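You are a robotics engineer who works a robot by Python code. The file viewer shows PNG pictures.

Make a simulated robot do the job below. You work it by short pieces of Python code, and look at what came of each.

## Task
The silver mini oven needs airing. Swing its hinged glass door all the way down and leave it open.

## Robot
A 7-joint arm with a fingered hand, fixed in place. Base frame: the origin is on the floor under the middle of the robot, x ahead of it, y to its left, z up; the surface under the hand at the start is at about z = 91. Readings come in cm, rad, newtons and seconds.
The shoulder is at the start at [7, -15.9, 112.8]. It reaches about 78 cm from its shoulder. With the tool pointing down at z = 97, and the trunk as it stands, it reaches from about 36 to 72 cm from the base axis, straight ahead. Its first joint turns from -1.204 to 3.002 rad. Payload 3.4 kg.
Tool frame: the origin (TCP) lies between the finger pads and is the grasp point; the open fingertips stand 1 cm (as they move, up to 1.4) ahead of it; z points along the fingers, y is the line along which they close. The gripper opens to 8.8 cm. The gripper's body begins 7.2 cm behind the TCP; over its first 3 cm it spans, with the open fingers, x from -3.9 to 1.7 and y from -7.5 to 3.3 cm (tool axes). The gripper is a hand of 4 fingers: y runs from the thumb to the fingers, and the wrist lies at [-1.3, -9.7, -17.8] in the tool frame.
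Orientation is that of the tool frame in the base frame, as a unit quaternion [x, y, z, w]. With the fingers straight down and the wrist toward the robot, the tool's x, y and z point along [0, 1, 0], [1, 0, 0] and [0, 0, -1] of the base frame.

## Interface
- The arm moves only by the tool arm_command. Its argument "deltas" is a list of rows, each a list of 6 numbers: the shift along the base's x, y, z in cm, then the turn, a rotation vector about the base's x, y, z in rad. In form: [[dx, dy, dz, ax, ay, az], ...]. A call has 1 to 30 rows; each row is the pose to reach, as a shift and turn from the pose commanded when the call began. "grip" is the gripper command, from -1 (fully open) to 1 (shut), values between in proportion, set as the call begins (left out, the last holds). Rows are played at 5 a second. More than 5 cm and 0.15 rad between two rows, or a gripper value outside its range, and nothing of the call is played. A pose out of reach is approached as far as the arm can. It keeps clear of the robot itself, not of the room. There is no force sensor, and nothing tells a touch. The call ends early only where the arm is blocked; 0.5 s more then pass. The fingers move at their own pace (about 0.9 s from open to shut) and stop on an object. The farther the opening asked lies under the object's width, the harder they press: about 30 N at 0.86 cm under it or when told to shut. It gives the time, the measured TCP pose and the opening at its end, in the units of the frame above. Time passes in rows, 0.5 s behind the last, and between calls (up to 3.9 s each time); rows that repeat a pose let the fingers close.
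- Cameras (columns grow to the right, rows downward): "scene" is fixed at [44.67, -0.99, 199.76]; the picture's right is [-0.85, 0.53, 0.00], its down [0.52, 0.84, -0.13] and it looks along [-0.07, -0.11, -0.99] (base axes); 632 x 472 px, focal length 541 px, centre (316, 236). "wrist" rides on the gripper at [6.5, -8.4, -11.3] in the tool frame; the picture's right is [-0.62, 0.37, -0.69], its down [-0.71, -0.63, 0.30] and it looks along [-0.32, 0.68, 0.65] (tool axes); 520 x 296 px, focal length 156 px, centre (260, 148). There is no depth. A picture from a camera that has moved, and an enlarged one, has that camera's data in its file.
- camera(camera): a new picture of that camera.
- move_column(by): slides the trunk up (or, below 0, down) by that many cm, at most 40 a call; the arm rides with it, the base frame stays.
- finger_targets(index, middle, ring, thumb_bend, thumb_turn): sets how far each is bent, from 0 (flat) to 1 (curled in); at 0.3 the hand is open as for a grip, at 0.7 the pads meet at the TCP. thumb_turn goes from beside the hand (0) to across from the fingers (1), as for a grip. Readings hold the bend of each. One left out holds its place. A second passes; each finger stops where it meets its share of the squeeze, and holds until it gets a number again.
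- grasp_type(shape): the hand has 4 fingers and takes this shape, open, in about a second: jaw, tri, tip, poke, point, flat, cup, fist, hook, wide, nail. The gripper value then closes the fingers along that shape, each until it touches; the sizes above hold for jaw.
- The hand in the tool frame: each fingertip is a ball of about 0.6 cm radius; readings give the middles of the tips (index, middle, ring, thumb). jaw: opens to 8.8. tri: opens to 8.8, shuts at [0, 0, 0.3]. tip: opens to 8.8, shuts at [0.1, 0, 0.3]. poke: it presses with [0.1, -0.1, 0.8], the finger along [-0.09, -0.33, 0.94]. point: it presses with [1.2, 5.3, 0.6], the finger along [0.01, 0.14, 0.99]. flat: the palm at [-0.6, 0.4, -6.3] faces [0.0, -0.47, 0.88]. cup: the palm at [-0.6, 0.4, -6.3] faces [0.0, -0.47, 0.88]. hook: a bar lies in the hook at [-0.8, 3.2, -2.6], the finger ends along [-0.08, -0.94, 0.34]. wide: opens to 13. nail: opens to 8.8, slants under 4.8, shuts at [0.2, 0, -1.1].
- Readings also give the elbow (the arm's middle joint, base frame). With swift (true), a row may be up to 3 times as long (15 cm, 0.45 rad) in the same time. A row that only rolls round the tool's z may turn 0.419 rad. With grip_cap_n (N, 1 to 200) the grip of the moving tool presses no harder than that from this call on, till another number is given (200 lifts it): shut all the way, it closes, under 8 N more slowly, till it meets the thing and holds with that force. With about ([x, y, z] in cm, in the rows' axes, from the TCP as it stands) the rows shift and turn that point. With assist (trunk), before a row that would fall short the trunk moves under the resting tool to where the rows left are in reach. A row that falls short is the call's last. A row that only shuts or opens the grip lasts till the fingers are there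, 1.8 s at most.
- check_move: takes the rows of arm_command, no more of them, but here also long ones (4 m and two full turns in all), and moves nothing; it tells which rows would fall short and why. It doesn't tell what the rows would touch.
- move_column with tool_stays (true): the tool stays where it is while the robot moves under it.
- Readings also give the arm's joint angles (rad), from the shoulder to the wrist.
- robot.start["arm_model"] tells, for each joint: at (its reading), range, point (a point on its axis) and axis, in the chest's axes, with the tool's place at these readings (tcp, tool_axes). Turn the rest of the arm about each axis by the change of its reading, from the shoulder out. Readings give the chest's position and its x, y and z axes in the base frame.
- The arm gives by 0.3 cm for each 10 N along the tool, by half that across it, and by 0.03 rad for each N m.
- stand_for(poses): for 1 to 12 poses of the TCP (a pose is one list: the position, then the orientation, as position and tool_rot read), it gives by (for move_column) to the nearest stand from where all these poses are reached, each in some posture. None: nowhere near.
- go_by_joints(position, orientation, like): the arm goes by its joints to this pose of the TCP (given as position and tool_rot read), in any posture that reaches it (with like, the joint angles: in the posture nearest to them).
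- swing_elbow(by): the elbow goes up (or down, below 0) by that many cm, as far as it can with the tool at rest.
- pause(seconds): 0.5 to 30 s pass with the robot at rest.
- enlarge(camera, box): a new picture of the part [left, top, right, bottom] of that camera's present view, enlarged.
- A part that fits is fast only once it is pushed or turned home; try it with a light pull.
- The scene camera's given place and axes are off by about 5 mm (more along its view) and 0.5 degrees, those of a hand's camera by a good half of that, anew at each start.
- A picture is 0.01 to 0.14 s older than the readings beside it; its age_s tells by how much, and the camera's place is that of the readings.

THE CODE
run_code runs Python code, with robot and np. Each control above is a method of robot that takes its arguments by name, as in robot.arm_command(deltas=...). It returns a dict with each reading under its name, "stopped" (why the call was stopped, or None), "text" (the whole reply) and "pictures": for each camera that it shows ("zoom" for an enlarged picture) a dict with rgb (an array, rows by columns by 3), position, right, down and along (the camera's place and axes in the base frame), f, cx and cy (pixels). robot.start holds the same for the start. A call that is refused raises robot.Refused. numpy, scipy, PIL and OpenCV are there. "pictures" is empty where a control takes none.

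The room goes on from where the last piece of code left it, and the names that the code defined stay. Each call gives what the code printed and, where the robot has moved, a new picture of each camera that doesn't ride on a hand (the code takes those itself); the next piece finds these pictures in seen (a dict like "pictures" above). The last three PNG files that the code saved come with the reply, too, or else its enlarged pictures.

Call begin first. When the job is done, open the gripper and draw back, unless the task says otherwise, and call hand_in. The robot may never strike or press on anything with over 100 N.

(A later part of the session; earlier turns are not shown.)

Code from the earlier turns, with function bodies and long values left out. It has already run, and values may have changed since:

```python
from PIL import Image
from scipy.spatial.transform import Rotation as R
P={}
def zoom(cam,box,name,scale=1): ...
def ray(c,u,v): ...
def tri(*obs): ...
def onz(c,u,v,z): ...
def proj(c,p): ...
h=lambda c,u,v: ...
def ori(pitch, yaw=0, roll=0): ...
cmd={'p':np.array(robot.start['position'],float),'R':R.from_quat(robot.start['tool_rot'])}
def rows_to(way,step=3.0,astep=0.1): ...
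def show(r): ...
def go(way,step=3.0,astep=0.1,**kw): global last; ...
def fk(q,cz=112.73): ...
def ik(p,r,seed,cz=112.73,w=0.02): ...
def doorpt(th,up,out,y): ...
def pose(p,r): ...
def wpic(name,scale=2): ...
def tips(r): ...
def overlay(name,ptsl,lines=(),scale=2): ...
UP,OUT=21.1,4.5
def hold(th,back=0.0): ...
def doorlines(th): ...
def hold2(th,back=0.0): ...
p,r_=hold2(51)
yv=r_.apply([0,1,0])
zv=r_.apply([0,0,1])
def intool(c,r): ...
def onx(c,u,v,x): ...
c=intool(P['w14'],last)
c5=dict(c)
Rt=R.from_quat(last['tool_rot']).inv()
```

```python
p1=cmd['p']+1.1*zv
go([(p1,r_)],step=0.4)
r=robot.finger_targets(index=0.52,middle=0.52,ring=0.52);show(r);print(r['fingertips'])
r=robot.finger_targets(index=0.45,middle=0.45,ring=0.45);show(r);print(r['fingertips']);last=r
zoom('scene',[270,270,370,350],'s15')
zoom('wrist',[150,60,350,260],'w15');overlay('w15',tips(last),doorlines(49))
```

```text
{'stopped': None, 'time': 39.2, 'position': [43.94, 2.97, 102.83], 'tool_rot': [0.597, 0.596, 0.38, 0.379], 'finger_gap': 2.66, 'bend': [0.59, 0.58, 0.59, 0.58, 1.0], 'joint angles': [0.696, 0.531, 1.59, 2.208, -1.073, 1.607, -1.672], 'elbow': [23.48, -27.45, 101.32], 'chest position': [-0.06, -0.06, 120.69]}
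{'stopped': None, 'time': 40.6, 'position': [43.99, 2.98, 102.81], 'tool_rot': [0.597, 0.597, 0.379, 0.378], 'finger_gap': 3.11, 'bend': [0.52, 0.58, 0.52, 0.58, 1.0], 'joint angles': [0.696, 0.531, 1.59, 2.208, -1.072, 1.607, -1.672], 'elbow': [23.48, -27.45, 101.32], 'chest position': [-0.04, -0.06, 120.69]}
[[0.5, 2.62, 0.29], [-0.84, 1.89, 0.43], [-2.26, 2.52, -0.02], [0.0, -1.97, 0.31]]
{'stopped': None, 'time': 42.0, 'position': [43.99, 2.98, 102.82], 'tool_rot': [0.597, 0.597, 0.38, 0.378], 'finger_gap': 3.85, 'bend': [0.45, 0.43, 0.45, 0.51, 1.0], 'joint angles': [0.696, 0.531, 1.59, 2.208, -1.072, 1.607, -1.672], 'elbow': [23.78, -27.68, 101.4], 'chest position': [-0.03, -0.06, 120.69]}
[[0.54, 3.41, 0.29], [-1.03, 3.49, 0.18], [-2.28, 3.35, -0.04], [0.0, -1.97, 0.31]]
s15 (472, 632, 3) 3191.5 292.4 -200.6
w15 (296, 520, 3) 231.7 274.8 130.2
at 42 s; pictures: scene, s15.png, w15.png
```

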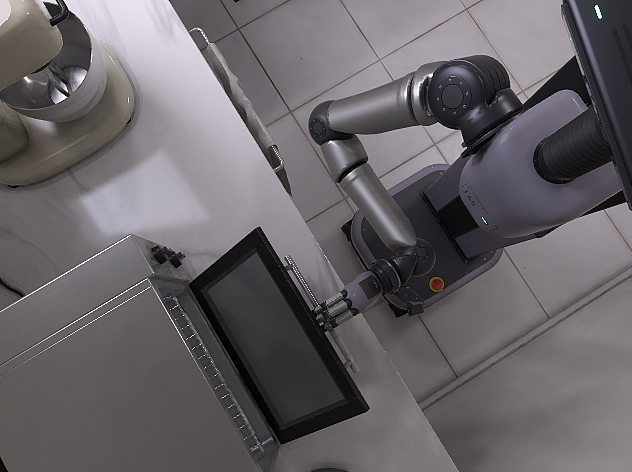

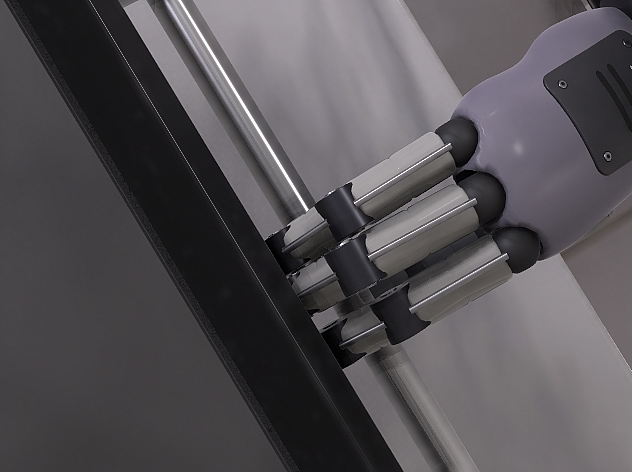

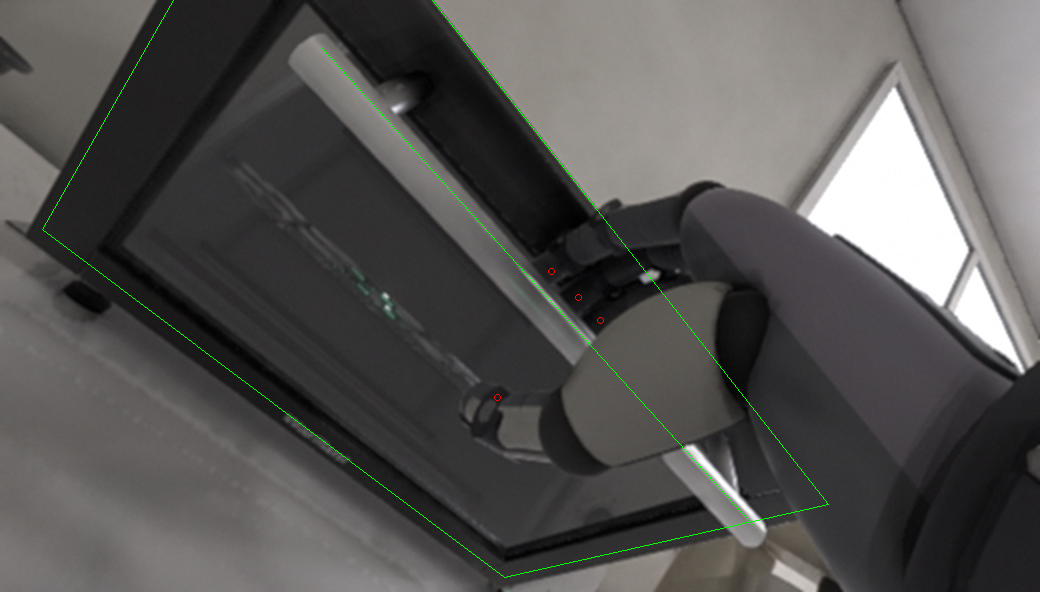

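```python
t=np.radians(49.5);dn=np.array([np.sin(t),0,-np.cos(t)])
p2=cmd['p']+0.8*dn
go([(p2,r_)],step=0.4)
r=robot.finger_targets(thumb_bend=0.2);show(r);print(r['fingertips'])
r=robot.finger_targets(thumb_turn=0.5);show(r);print(r['fingertips'])
r=robot.finger_targets(thumb_turn=0.0);show(r);print(r['fingertips']);last=r
zoom('scene',[280,255,400,355],'s16')
wpic('w16');overlay('w16',tips(last),doorlines(49))
```

```text
{'stopped': None, 'time': 43.1, 'position': [44.56, 3.07, 102.22], 'tool_rot': [0.597, 0.597, 0.379, 0.378], 'finger_gap': 3.86, 'bend': [0.45, 0.46, 0.46, 0.51, 1.0], 'joint angles': [0.7, 0.529, 1.59, 2.178, -1.066, 1.593, -1.646], 'elbow': [23.47, -27.4, 101.11], 'chest position': [-0.03, -0.06, 120.69]}
{'stopped': None, 'time': 43.9, 'position': [44.54, 3.08, 102.21], 'tool_rot': [0.597, 0.597, 0.379, 0.378], 'finger_gap': 7.42, 'bend': [0.45, 0.46, 0.46, 0.29, 1.0], 'joint angles': [0.7, 0.529, 1.59, 2.178, -1.066, 1.595, -1.646], 'elbow': [23.47, -27.4, 101.11], 'chest position': [-0.03, -0.06, 120.69]}
[[0.54, 3.41, 0.29], [-1.36, 3.31, 0.07], [-2.38, 3.37, -0.05], [-0.52, -5.5, -0.1]]
{'stopped': None, 'time': 45.3, 'position': [44.54, 3.08, 102.21], 'tool_rot': [0.597, 0.597, 0.379, 0.378], 'finger_gap': 8.23, 'bend': [0.45, 0.46, 0.46, 0.26, 0.69], 'joint angles': [0.7, 0.529, 1.59, 2.178, -1.066, 1.595, -1.646], 'elbow': [23.47, -27.4, 101.11], 'chest position': [-0.03, -0.06, 120.69]}
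[[0.54, 3.41, 0.29], [-1.36, 3.31, 0.07], [-2.38, 3.37, -0.05], [3.88, -5.67, -0.79]]
{'stopped': None, 'time': 46.7, 'position': [44.53, 3.08, 102.21], 'tool_rot': [0.597, 0.597, 0.379, 0.378], 'finger_gap': 9.95, 'bend': [0.45, 0.46, 0.46, 0.3, 0.3], 'joint angles': [0.7, 0.529, 1.59, 2.178, -1.066, 1.595, -1.646], 'elbow': [23.47, -27.4, 101.11], 'chest position': [-0.04, -0.06, 120.69]}
[[0.54, 3.41, 0.29], [-1.36, 3.31, 0.07], [-2.38, 3.37, -0.05], [7.71, -4.7, -3.8]]
s16 (472, 632, 3) 2553.2 202.7 -89.7
at 47 s; pictures: scene, s16.png, w16.png
```

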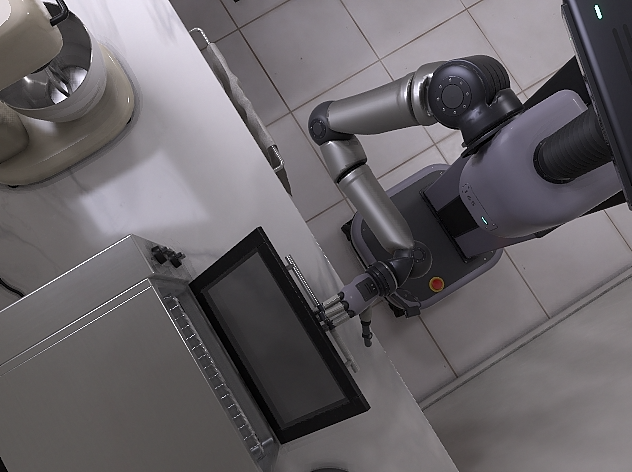

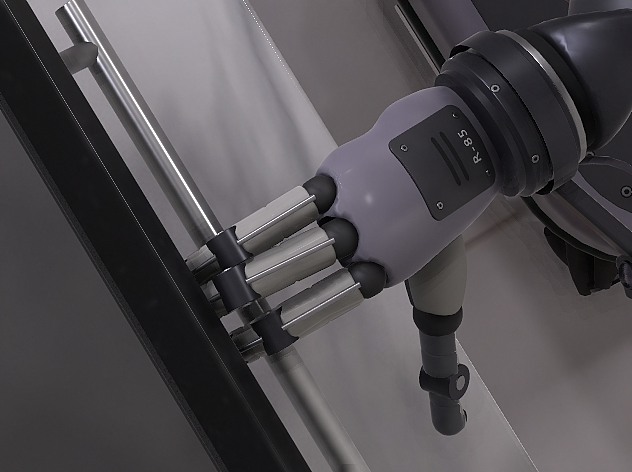

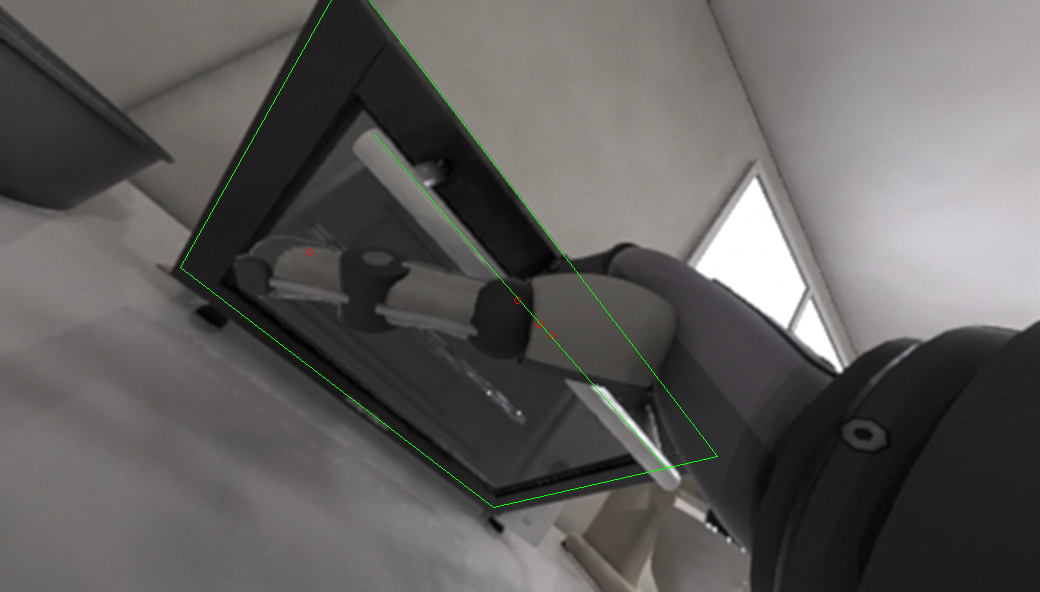

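```python
r=robot.finger_targets(thumb_turn=0.0,thumb_bend=0.0);show(r);print(r['fingertips'])
r=robot.finger_targets(thumb_turn=0.0,thumb_bend=0.0);show(r);print(r['fingertips']);last=r
Rt=R.from_quat(last['tool_rot']).inv()
for th in (49,50):
    print(th,'edge',Rt.apply(doorpt(th,22.9,0.6,3)-last['position']).round(2),'bar',Rt.apply(doorpt(th,UP,OUT,3)-last['position']).round(2))
zoom('scene',[280,255,400,355],'s17')
wpic('w17');overlay('w17',tips(last),doorlines(49.5))
```

```text
{'stopped': None, 'time': 47.6, 'position': [44.53, 3.08, 102.21], 'tool_rot': [0.597, 0.597, 0.379, 0.378], 'finger_gap': 11.85, 'bend': [0.45, 0.46, 0.46, 0.01, 0.09], 'joint angles': [0.7, 0.529, 1.59, 2.178, -1.066, 1.595, -1.646], 'elbow': [23.47, -27.4, 101.11], 'chest position': [-0.04, -0.06, 120.69]}
[[0.54, 3.41, 0.29], [-1.36, 3.31, 0.07], [-2.38, 3.37, -0.05], [8.91, -4.02, -6.99]]
{'stopped': None, 'time': 48.5, 'position': [44.53, 3.08, 102.21], 'tool_rot': [0.597, 0.597, 0.379, 0.378], 'finger_gap': 12.09, 'bend': [0.45, 0.46, 0.46, 0.0, 0.05], 'joint angles': [0.7, 0.529, 1.59, 2.178, -1.068, 1.595, -1.646], 'elbow': [23.47, -27.4, 101.11], 'chest position': [-0.04, -0.06, 120.69]}
[[0.54, 3.41, 0.29], [-1.36, 3.31, 0.07], [-2.38, 3.37, -0.05], [9.05, -3.95, -7.47]]
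49 edge [-0.07  5.61 -2.54] bar [-0.08  1.37 -1.87]
50 edge [-0.07  5.22 -2.64] bar [-0.08  0.99 -1.89]
s17 (472, 632, 3) 2553.2 202.7 -89.7
at 49 s; pictures: scene, s17.png, w17.png
```

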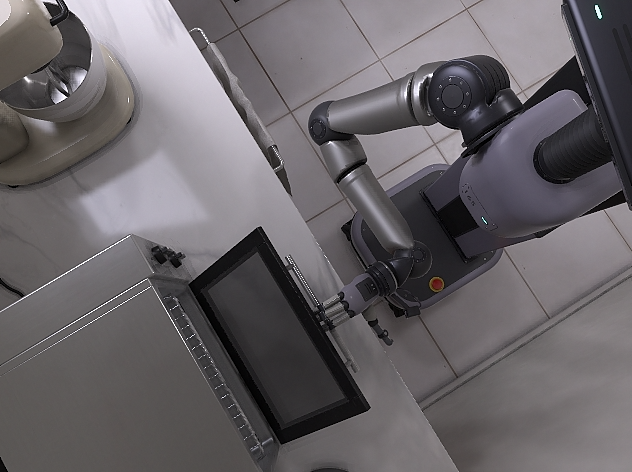

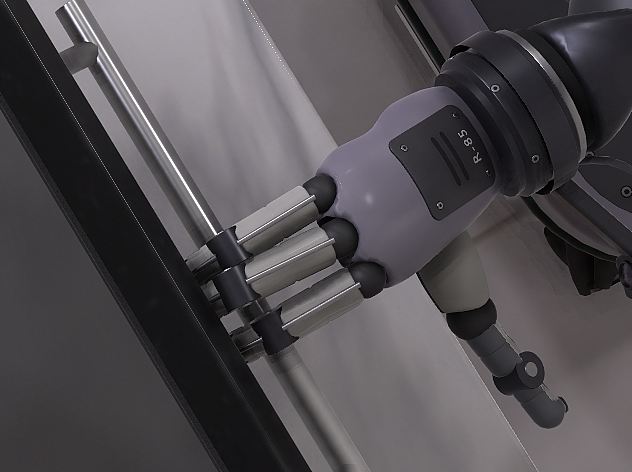

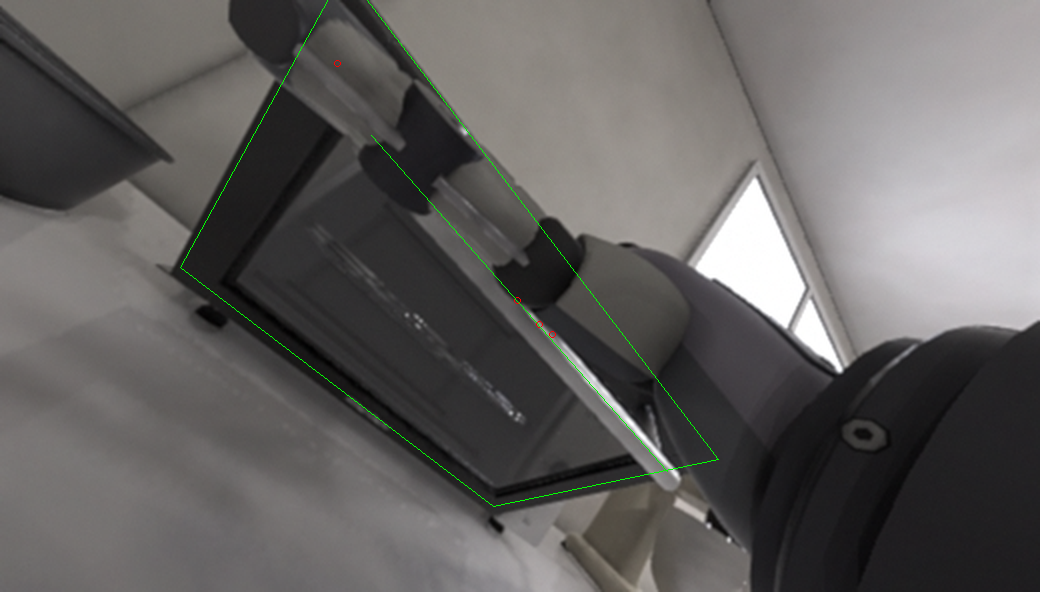

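```python
def shelf(th,pitch,E):
    r=ori(pitch)
    return doorpt(th,22.9,0.6,3.0)-r.apply([0,E[0],E[1]]),r
print(shelf(49.5,64.75,(5.4,-2.55))[0],cmd['p'])
way=[shelf(49.5+16.5*a,64.75+5.25*a,(5.4-0.1*a,-2.55+0.3*a)) for a in np.linspace(0,1,16)[1:]]
c=robot.check_move(deltas=rows_to(way))['text'];print(c)
if c.startswith('every'):
    go(way);print(last['fingertips'])
    zoom('scene',[130,200,400,472],'s18')
    zoom('scene',[290,245,410,345],'s18b')
    wpic('w18');overlay('w18',tips(last),doorlines(66))
```

```text
[ 44.49992398   3.         102.24430866] [ 44.52420483   3.         102.27616007]
every row is in reach
fingertips at the last pose, as now bent (base frame): [[42.9, 3.5, 99.9], [42.7, 1.7, 99.9], [42.6, 0.6, 99.9], [33.0, 12.0, 95.7]]
{'stopped': None, 'time': 52.0, 'position': [41.34, 3.02, 96.71], 'tool_rot': [0.579, 0.58, 0.405, 0.405], 'finger_gap': 12.09, 'bend': [0.45, 0.46, 0.46, 0.0, 0.05], 'joint angles': [0.602, 0.511, 1.459, 2.019, -1.314, 1.649, -1.485], 'elbow': [21.35, -26.98, 99.15], 'chest position': [-0.06, -0.07, 120.75]}
[[0.54, 3.41, 0.29], [-1.36, 3.31, 0.07], [-2.38, 3.37, -0.05], [9.05, -3.95, -7.47]]
s18 (472, 632, 3) 938.7 404.5 62.5
s18b (472, 632, 3) 2553.2 155.5 -42.5
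at 52 s; pictures: scene, s18.png, s18b.png, w18.png
```

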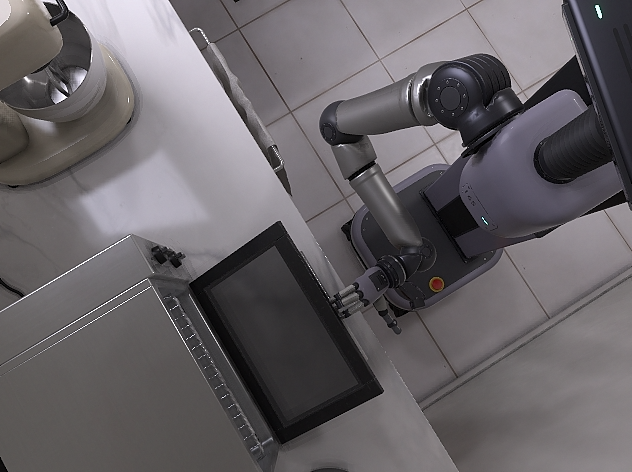

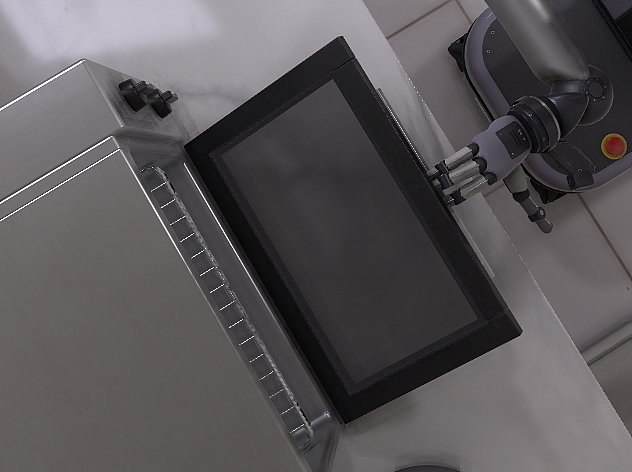

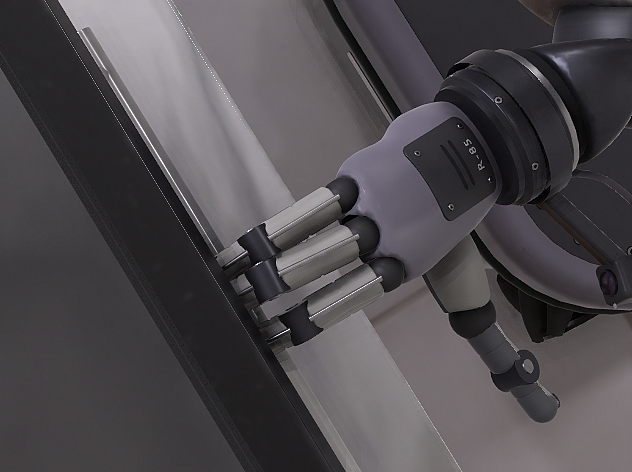

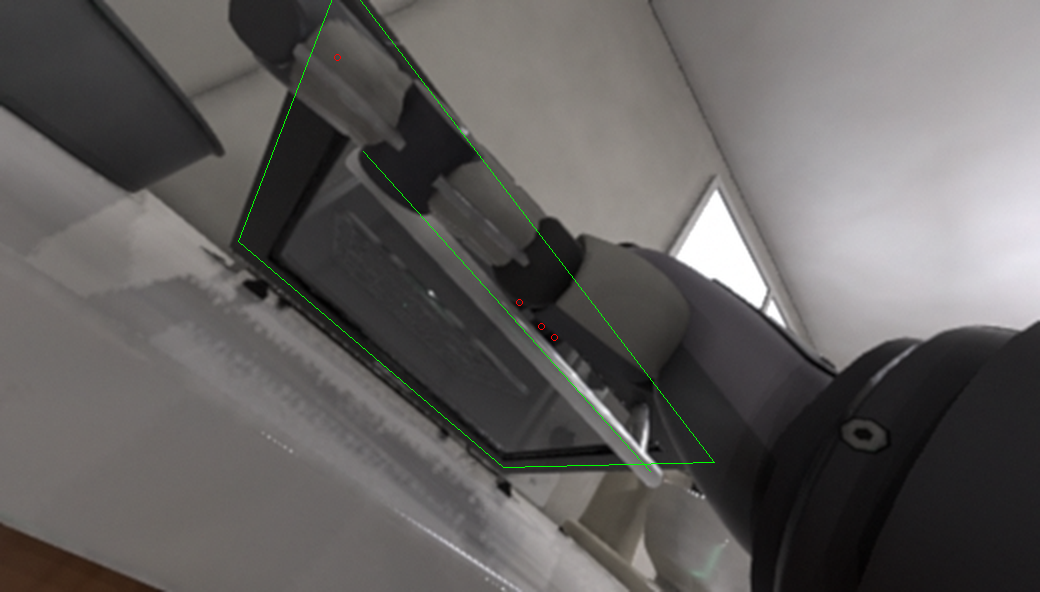

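```python
go([shelf(66,70,(5.3,-2.7))],step=0.3)
r=robot.finger_targets(index=0.33,middle=0.33,ring=0.33);show(r);print(r['fingertips'])
zoom('scene',[290,245,410,345],'s19a')
Rt=R.from_quat(r['tool_rot']).inv()
for th in (63,64,65):
    print(th,'edge',Rt.apply(doorpt(th,22.9,0.6,3)-r['position']).round(2))
```

```text
{'stopped': None, 'time': 52.7, 'position': [41.84, 2.94, 96.52], 'tool_rot': [0.579, 0.579, 0.406, 0.405], 'finger_gap': 12.09, 'bend': [0.45, 0.46, 0.46, 0.0, 0.05], 'joint angles': [0.604, 0.508, 1.461, 2.007, -1.309, 1.644, -1.477], 'elbow': [21.39, -27.04, 99.3], 'chest position': [-0.08, -0.08, 120.75]}
{'stopped': None, 'time': 54.0, 'position': [41.75, 3.05, 96.67], 'tool_rot': [0.58, 0.58, 0.405, 0.405], 'finger_gap': 12.74, 'bend': [0.36, 0.33, 0.34, 0.0, 0.05], 'joint angles': [0.606, 0.508, 1.463, 2.007, -1.306, 1.642, -1.477], 'elbow': [21.38, -26.97, 99.3], 'chest position': [-0.07, -0.08, 120.75]}
[[0.44, 4.16, 0.45], [-1.26, 4.74, 0.25], [-2.34, 4.6, 0.14], [9.05, -3.95, -7.47]]
s19a (472, 632, 3) 2553.2 155.5 -42.5
63 edge [-0.05  6.52 -2.53]
64 edge [-0.05  6.12 -2.56]
65 edge [-0.05  5.72 -2.59]
at 54 s; pictures: scene, s19a.png
```

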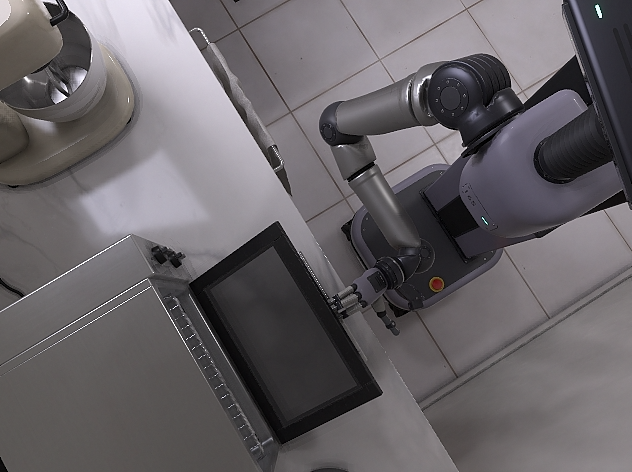

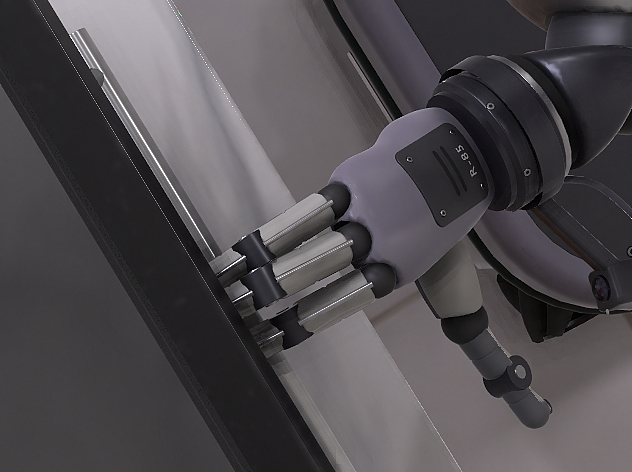

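```python
way=[shelf(64.5+13.5*a,70+2*a,(5.9,-2.6+0.2*a)) for a in np.linspace(0,1,15)[1:]]
c=robot.check_move(deltas=rows_to(way+[shelf(85,72,(5.9,-2.4))]))['text'];print(c)
if c.startswith('every'):
    go(way);print(last['fingertips'],tips(last).round(1))
    zoom('scene',[290,245,410,345],'s20b')
    zoom('wrist',[60,20,380,270],'w20z');
    wpic('w20');overlay('w20',tips(last),doorlines(78)+[([36.3,25,91.1],[36.3,-20,91.1],(255,255,0))])
```

```text
every row is in reach
fingertips at the last pose, as now bent (base frame): [[41.6, 3.4, 92.7], [41.6, 1.7, 93.2], [41.4, 0.7, 93.2], [31.5, 12.0, 87.4]]
{'stopped': None, 'time': 57.3, 'position': [40.14, 2.96, 91.61], 'tool_rot': [0.574, 0.571, 0.416, 0.414], 'finger_gap': 12.89, 'bend': [0.33, 0.34, 0.34, 0.0, 0.05], 'joint angles': [0.534, 0.461, 1.407, 1.822, -1.41, 1.688, -1.333], 'elbow': [20.25, -25.56, 98.02], 'chest position': [-0.06, -0.07, 120.75]}
[[0.53, 4.75, 0.25], [-1.31, 4.61, 0.27], [-2.34, 4.6, 0.14], [9.05, -3.95, -7.47]] [[41.9  3.5 96. ]
 [41.8  1.6 95.9]
 [41.7  0.6 95.9]
 [31.8 12.  90.2]]
s20b (472, 632, 3) 2553.2 155.5 -42.5
w20z (296, 520, 3) 185.3 307.4 151.6
at 57 s; pictures: scene, s20b.png, w20z.png, w20.png
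```

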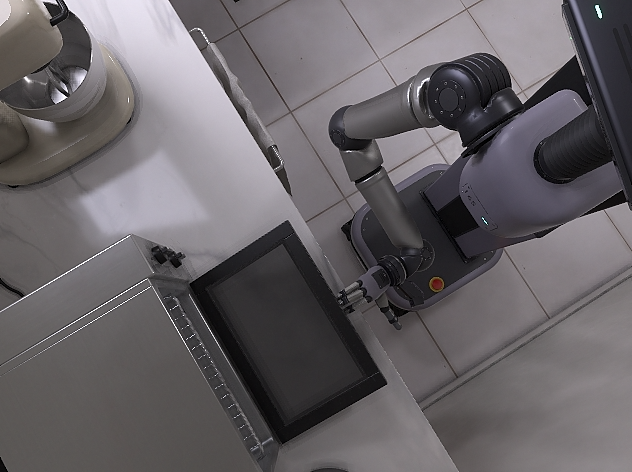

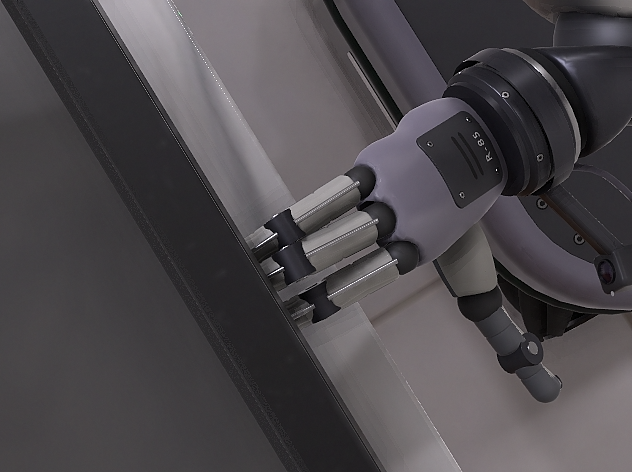

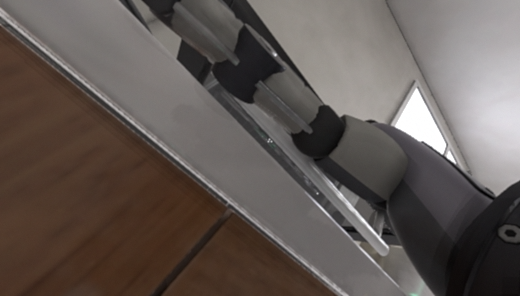

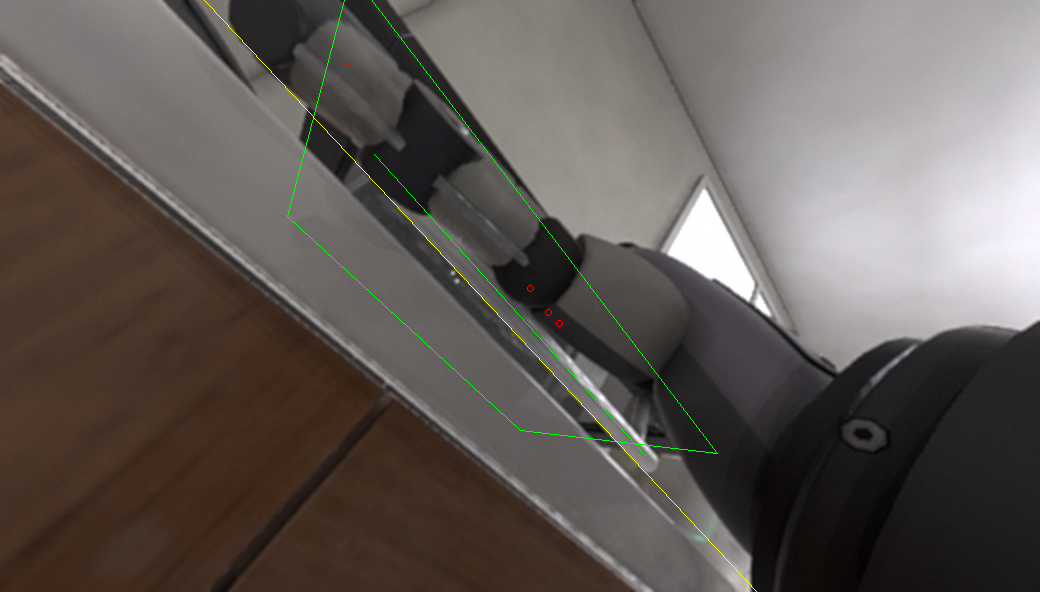

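```python
def plane(c,a,b):
    o,d1=ray(*h(c,*a));_,d2=ray(*h(c,*b));n=np.cross(d1,d2);return n/np.linalg.norm(n),o
n1,o1=plane(P['w20'],(162,0),(680,530));n2,o2=plane(P['w3'],(0,500),(215,590))
print('counter edge at y=5',np.linalg.solve(np.array([n1,n2,[0,1,0]]),[n1@o1,n2@o2,5]))
import cv2
def corners(tag):
    a=robot.enlarge(camera='scene',box=[236,190,341,269])['pictures']['zoom']
    b=robot.enlarge(camera='scene',box=[325,340,430,419])['pictures']['zoom']
    P['A'+tag]=a;P['B'+tag]=b
    return a,b
def findc(z,direction):
    g=cv2.GaussianBlur(z['rgb'].mean(2).astype(np.float32),(0,0),1.2);m=(g<72).astype(np.uint8)
    n,lab,st,_=cv2.connectedComponentsWithStats(m);k=1+np.argmax(st[1:,4]);ys,xs=np.nonzero(lab==k)
    sc=xs*direction[0]+ys*direction[1];i=np.argsort(sc)[-6:];return xs[i].mean().round(1),ys[i].mean().round(1)
def meas(tag):
    a,b=corners(tag);ca,cb=findc(a,(0.3,-1)),findc(b,(1,0.3))
    oa,da=ray(a,*ca);ob,db=ray(b,*cb)
    print(tag,ca,cb,last['position']);return ca,cb
meas('78')
for th in (80,82):
    go([shelf(th,72,(5.9,-2.4))],step=0.25);meas(str(th))
Image.fromarray(np.hstack([P['A82']['rgb'],P['B82']['rgb']])).save('c82.png')
wpic('w21');overlay('w21',tips(last),doorlines(82))
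```

```text
counter edge at y=5 [36.37376711  5.         90.41067776]
78 (np.float64(309.2), np.float64(181.3)) (np.float64(374.7), np.float64(261.5)) [40.14, 2.96, 91.61]
{'stopped': None, 'time': 58.3, 'position': [40.09, 3.03, 90.92], 'tool_rot': [0.572, 0.571, 0.417, 0.416], 'finger_gap': 12.89, 'bend': [0.33, 0.34, 0.34, 0.0, 0.05], 'joint angles': [0.527, 0.452, 1.396, 1.791, -1.421, 1.695, -1.312], 'elbow': [19.9, -25.58, 97.46], 'chest position': [-0.06, -0.07, 120.75]}
80 (np.float64(313.8), np.float64(182.0)) (np.float64(375.7), np.float64(255.5)) [40.09, 3.03, 90.92]
{'stopped': None, 'time': 59.3, 'position': [39.86, 3.04, 90.14], 'tool_rot': [0.572, 0.571, 0.417, 0.416], 'finger_gap': 12.89, 'bend': [0.33, 0.34, 0.34, 0.0, 0.05], 'joint angles': [0.522, 0.442, 1.389, 1.759, -1.422, 1.702, -1.293], 'elbow': [19.83, -25.65, 97.64], 'chest position': [-0.07, -0.08, 120.75]}
82 (np.float64(319.2), np.float64(183.3)) (np.float64(376.7), np.float64(249.2)) [39.86, 3.04, 90.14]
at 59 s; pictures: scene, c82.png, w21.png
```

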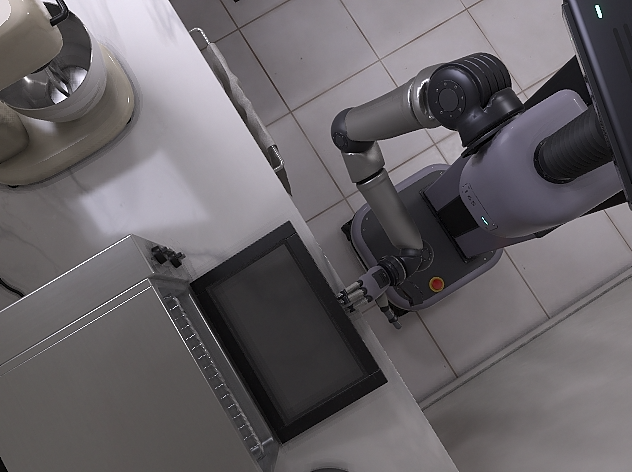

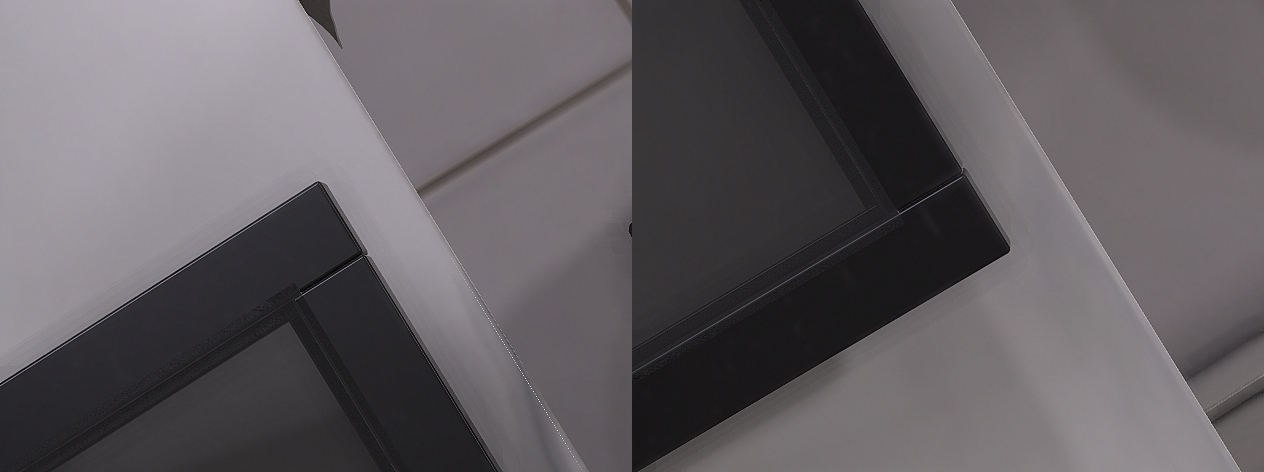

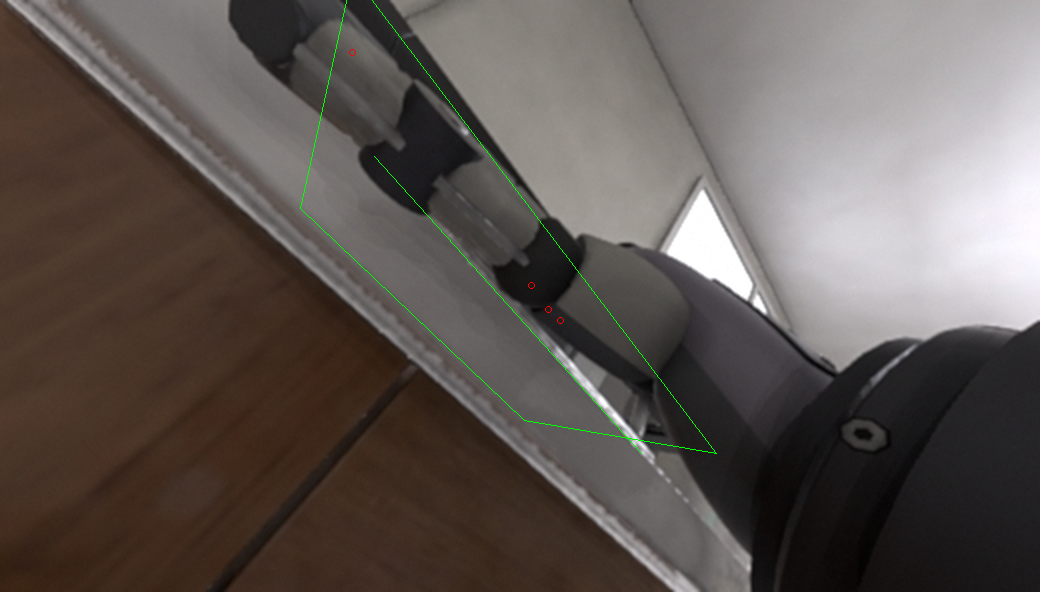

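```python
prev=(376.7,249.2)
for th in (83.25,84.5,85.75,87):
    go([shelf(th,72,(5.9,-2.4))],step=0.17);ca,cb=meas(str(th))
    d=prev[1]-cb[1];prev=cb;print('moved px',d)
    if d<2.0: break
print(th,last['fingertips'])
zoom('scene',[290,245,410,345],'s22b')
wpic('w22');overlay('w22',tips(last),doorlines(th))
```

```text
{'stopped': None, 'time': 60.2, 'position': [39.95, 2.89, 89.51], 'tool_rot': [0.572, 0.571, 0.416, 0.417], 'finger_gap': 12.89, 'bend': [0.33, 0.34, 0.34, 0.0, 0.05], 'joint angles': [0.517, 0.436, 1.386, 1.737, -1.426, 1.705, -1.276], 'elbow': [19.62, -25.17, 97.45], 'chest position': [-0.06, -0.07, 120.75]}
83.25 (np.float64(322.2), np.float64(184.3)) (np.float64(376.7), np.float64(245.2)) [39.95, 2.89, 89.51]
moved px 4.0
{'stopped': None, 'time': 61.1, 'position': [39.87, 3.0, 89.1], 'tool_rot': [0.572, 0.571, 0.417, 0.416], 'finger_gap': 12.89, 'bend': [0.33, 0.34, 0.34, 0.0, 0.05], 'joint angles': [0.513, 0.429, 1.382, 1.717, -1.426, 1.707, -1.262], 'elbow': [19.46, -25.06, 97.33], 'chest position': [-0.07, -0.07, 120.75]}
84.5 (np.float64(323.8), np.float64(185.0)) (np.float64(376.7), np.float64(243.2)) [39.87, 3.0, 89.1]
moved px 2.0
{'stopped': None, 'time': 61.9, 'position': [39.81, 3.02, 88.65], 'tool_rot': [0.572, 0.571, 0.417, 0.416], 'finger_gap': 12.89, 'bend': [0.33, 0.34, 0.34, 0.0, 0.05], 'joint angles': [0.51, 0.424, 1.379, 1.696, -1.426, 1.709, -1.246], 'elbow': [19.3, -24.67, 97.2], 'chest position': [-0.06, -0.07, 120.75]}
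85.75 (np.float64(323.8), np.float64(185.0)) (np.float64(376.7), np.float64(243.2)) [39.81, 3.02, 88.65]
moved px 0.0
85.75 [[0.53, 4.75, 0.25], [-1.31, 4.61, 0.27], [-2.34, 4.6, 0.14], [9.05, -3.95, -7.47]]
s22b (472, 632, 3) 2553.2 155.5 -42.5
at 62 s; pictures: scene, s22b.png, w22.png
```

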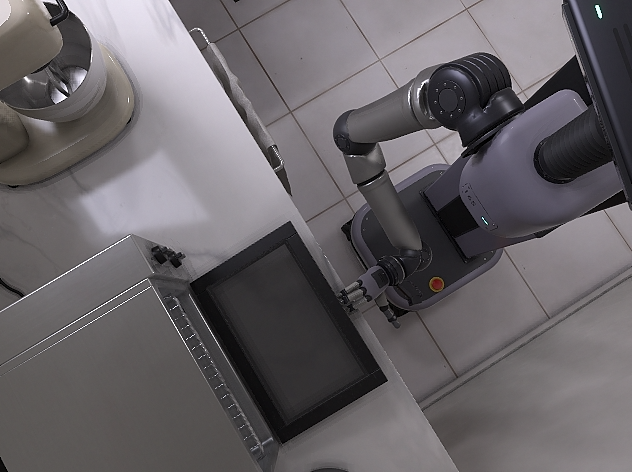

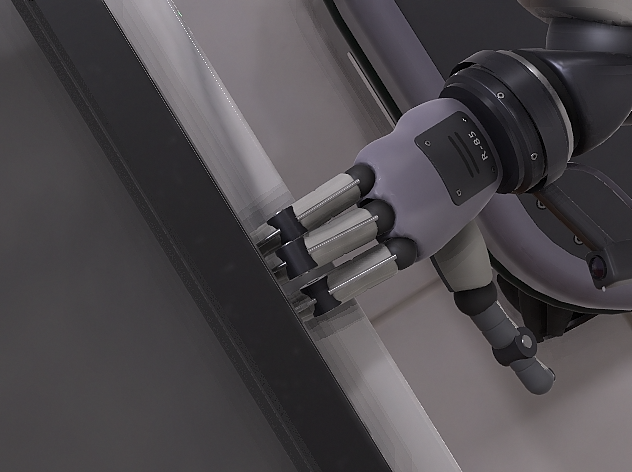

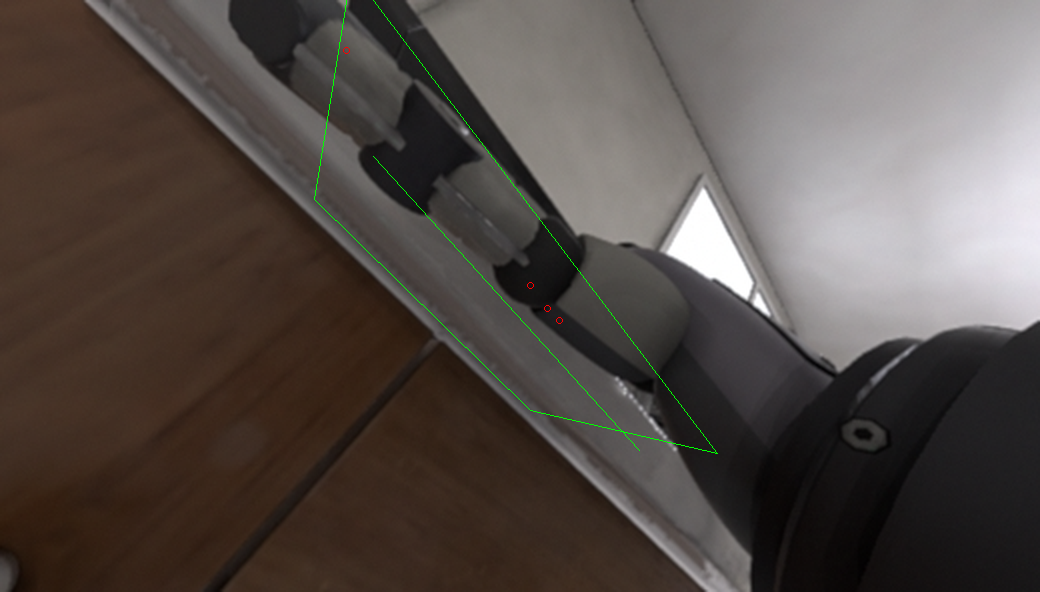

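```python
pc=cmd['p'].copy();rc=cmd['R']
way=[(pc+[-1.0,0,0.1],rc),(pc+[-3,0,0.3],rc),(pc+[-5,0,0.8],rc)]
c=robot.check_move(deltas=rows_to(way,0.5))['text'];print(c)
if c.startswith('every'):
    go(way,step=0.5);meas('out');print(tips(last).round(1))
    zoom('scene',[290,245,410,345],'s23b')
for way in ([(pc+[-5,0,8],rc),(pc+[-3,0,16],ori(50)),(pc+[0,0,26],ori(20))],):
    print(robot.check_move(deltas=rows_to(way,2))['text'])
```

```text
every row is in reach
fingertips at the last pose, as now bent (base frame): [[36.6, 3.5, 93.7], [36.6, 1.7, 93.6], [36.4, 0.7, 93.7], [26.5, 12.0, 87.9]]
{'stopped': None, 'time': 65.0, 'position': [34.88, 3.07, 89.27], 'tool_rot': [0.572, 0.571, 0.416, 0.416], 'finger_gap': 12.89, 'bend': [0.33, 0.34, 0.34, 0.0, 0.05], 'joint angles': [0.445, 0.44, 1.319, 1.792, -1.517, 1.792, -1.333], 'elbow': [18.02, -25.21, 96.33], 'chest position': [-0.09, -0.07, 120.71]}
out (np.float64(323.8), np.float64(185.0)) (np.float64(376.7), np.float64(243.2)) [34.88, 3.07, 89.27]
[[36.6  3.6 93.7]
 [36.6  1.8 93.6]
 [36.4  0.7 93.6]
 [26.6 12.1 87.8]]
s23b (472, 632, 3) 2553.2 155.5 -42.5
would fall short: row 8, 9, 10, 11, 12, 13, 14, 15 (row 8: the arm would meet the robot's body; short by 0.9 cm and 0.052 rad; another posture of the arm reaches the last pose; with assist the robot looks for a place from which the rows are in reach)
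fingertips at the last pose, as now bent (base frame): [[44.4, 3.5, 115.9], [44.3, 1.7, 115.8], [44.2, 0.7, 116.0], [33.6, 12.0, 120.3]]
at 65 s; pictures: scene, s23b.png
```

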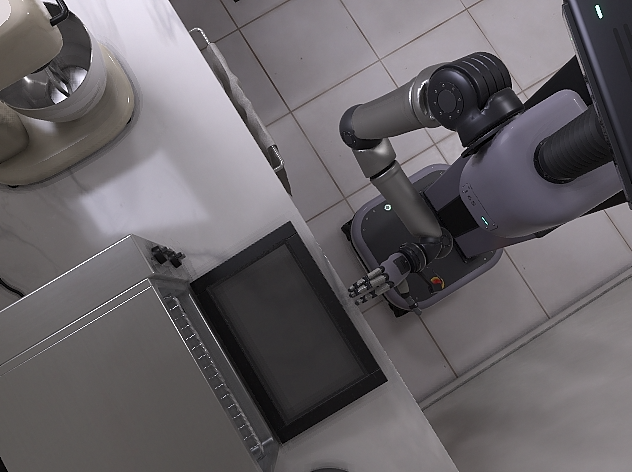

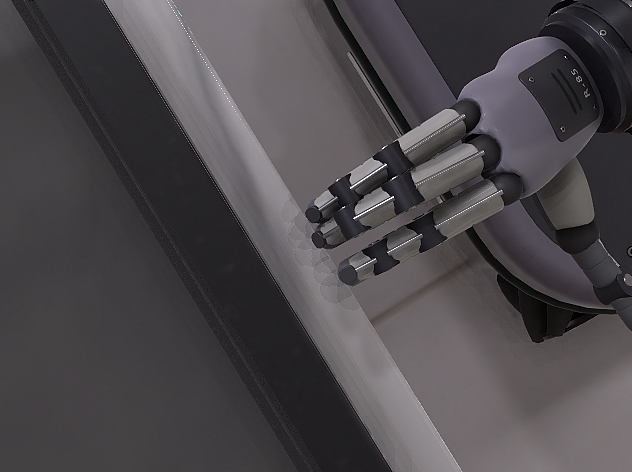

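```python
pc=cmd['p'].copy()
way=[(pc+[0,0,5.8],rc)]
c=robot.check_move(deltas=rows_to(way,1))['text'];print(c)
if c.startswith('every'):
    go(way,step=1)
    r=robot.grasp_type(shape='jaw');show(r);print(tips(r).round(1));last=r
    wpic('w24');print(P['w24']['position'])
    zoom('wrist',[140,50,300,190],'w24z',2)
```

```text
every row is in reach
fingertips at the last pose, as now bent (base frame): [[36.6, 3.5, 99.5], [36.6, 1.7, 99.4], [36.4, 0.7, 99.5], [26.5, 12.0, 93.7]]
{'stopped': None, 'time': 66.6, 'position': [34.82, 2.96, 95.21], 'tool_rot': [0.572, 0.571, 0.416, 0.416], 'finger_gap': 12.89, 'bend': [0.33, 0.34, 0.34, 0.0, 0.05], 'joint angles': [0.494, 0.492, 1.34, 2.026, -1.511, 1.772, -1.511], 'elbow': [18.7, -26.67, 97.72], 'chest position': [-0.08, -0.08, 120.75]}
{'stopped': None, 'time': 67.5, 'position': [34.87, 2.97, 95.2], 'tool_rot': [0.572, 0.571, 0.417, 0.417], 'finger_gap': 8.0, 'bend': [0.3, 0.3, 0.3, 0.36, 0.95], 'joint angles': [0.494, 0.492, 1.34, 2.025, -1.51, 1.772, -1.51], 'elbow': [18.8, -26.57, 97.61], 'chest position': [-0.08, -0.08, 120.75]}
[[36.6  3.5 99.8]
 [36.7  2.  99.8]
 [36.5  0.6 99.9]
 [33.4  3.4 90.4]]
[21.56  9.52 90.65]
w24z (296, 520, 3) 331.0 344.6 207.2
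at 69 s; pictures: scene, w24.png, w24z.png
```

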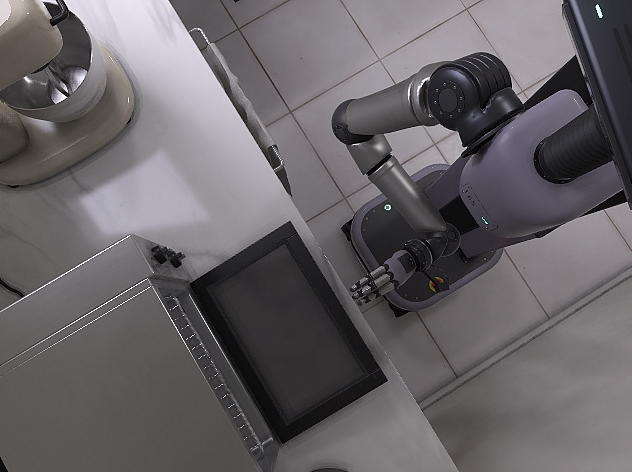

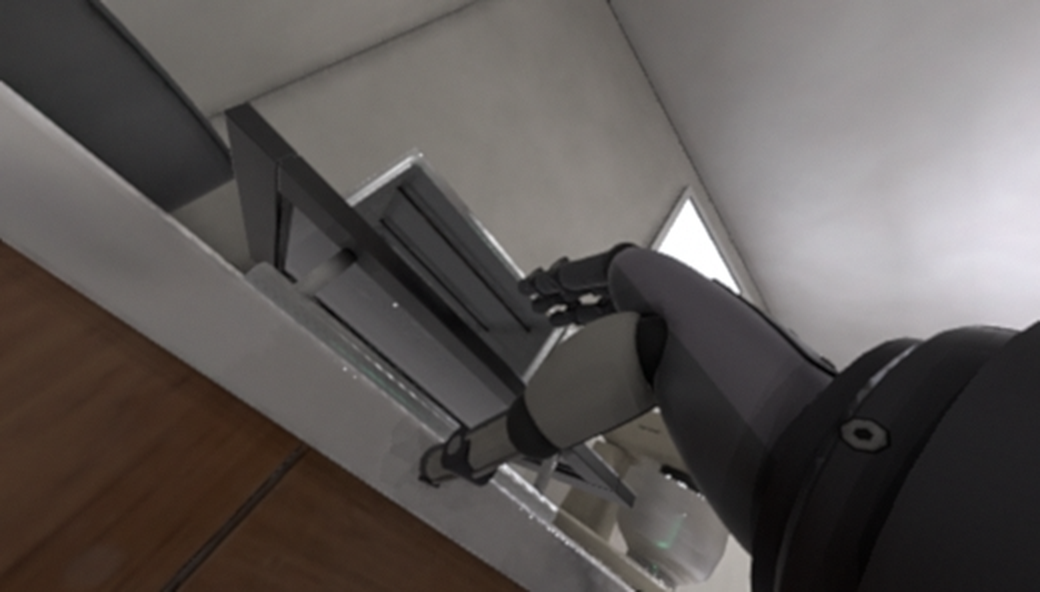

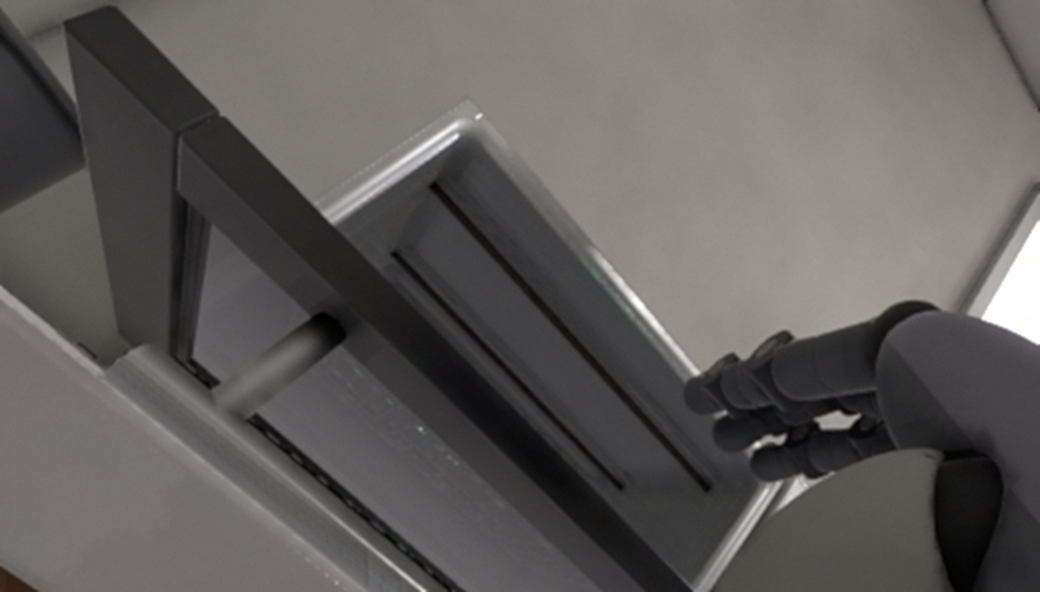

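```python
pc=cmd['p'].copy()
cands={
'a':[(pc+[0,0,7],rc),([42,3,112],ori(50))],
'b':[(pc+[0,0,7],ori(65)),([40,0,108],ori(45)),([46,-3,118],ori(30))],
'c':[(pc+[0,0,7],rc),([42,0,108],rc),([48,-3,122],ori(60))],
'd':[(pc+[0,0,7],rc),([40,-3,108],ori(60,20)),([46,-10,122],ori(50,30))]}
for k,way in cands.items():
    print(k,robot.check_move(deltas=rows_to(way,2))['text'])
```

```text
a every row is in reach
fingertips at the last pose, as now bent (base frame): [[45.4, 3.5, 115.7], [45.4, 2.0, 115.6], [45.3, 0.7, 115.8], [38.8, 3.0, 108.0]]
b would fall short: row 5, 6, 7, 8, 9, 10, 11, 12, 13, 14, 15, 16 (row 5: the arm would meet the robot's body; short by 0.5 cm and 0.017 rad; another posture of the arm reaches the last pose; with assist the robot looks for a place from which the rows are in reach)
fingertips at the last pose, as now bent (base frame): [[50.4, -2.5, 120.3], [50.5, -4.0, 120.2], [50.4, -5.3, 120.4], [41.6, -3.0, 115.4]]
c every row is in reach
fingertips at the last pose, as now bent (base frame): [[50.7, -2.5, 126.2], [50.7, -4.0, 126.2], [50.6, -5.3, 126.3], [45.5, -3.0, 117.5]]
d would fall short: row 7, 8, 9, 10, 11, 12, 13, 14, 15, 16, 17, 18 (row 7: joint 4 at its end (1 is at the shoulder); short by 0.9 cm and 0.035 rad; another posture of the arm reaches the last pose; with assist the robot looks for a place from which the rows are in reach)
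fingertips at the last pose, as now bent (base frame): [[48.7, -7.9, 125.7], [49.5, -9.1, 125.6], [50.0, -10.3, 125.8], [43.2, -11.6, 118.0]]
at 73 s; pictures: scene
```

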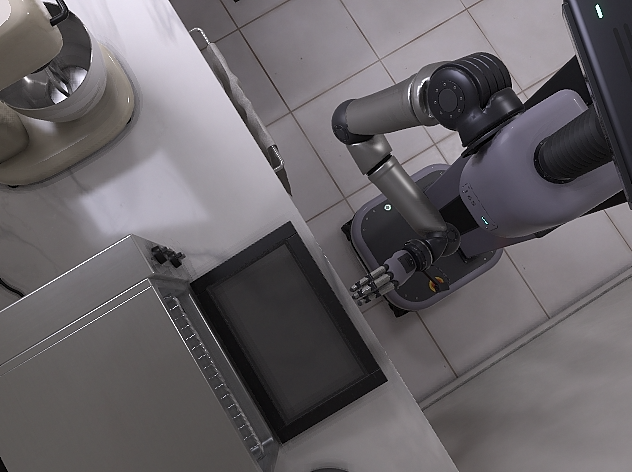

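```python
way=[(pc+[0,0,7],rc),([42,3,112],ori(50)),([46,3,126],ori(30))]
c=robot.check_move(deltas=rows_to(way,2))['text'];print(c)
if not c.startswith('every'): way=way[:2]
go(way,step=2,grip=-1)
robot.pause(seconds=3)
meas('end')
wpic('w25');overlay('w25',[],doorlines(84.5))
zoom('scene',[120,225,240,335],'sa_end')
Image.fromarray(np.hstack([P['sa']['rgb'],P['sa_end']['rgb']])).save('knobs.png')
```

```text
would fall short: row 18, 19 (row 18: joint 3, 6 at its end (1 is at the shoulder); short by 0.6 cm and 0.017 rad; another posture of the arm reaches the last pose; with assist the robot looks for a place from which the rows are in reach)
fingertips at the last pose, as now bent (base frame): [[50.4, 3.5, 128.3], [50.5, 2.0, 128.2], [50.4, 0.7, 128.4], [41.6, 3.0, 123.4]]
{'stopped': None, 'time': 77.9, 'position': [41.94, 3.02, 112.04], 'tool_rot': [0.641, 0.642, 0.298, 0.297], 'finger_gap': 8.07, 'bend': [0.3, 0.3, 0.3, 0.35, 0.97], 'joint angles': [0.733, 0.365, 1.934, 2.494, -0.623, 1.803, -2.154], 'elbow': [25.88, -23.67, 101.38], 'chest position': [-0.04, -0.07, 120.74]}
end (np.float64(323.8), np.float64(185.0)) (np.float64(376.7), np.float64(243.2)) [41.94, 3.02, 112.04]
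sa_end (472, 632, 3) 2321.1 899.6 47.2
at 85 s; pictures: scene, w25.png, sa_end.png, knobs.png
```

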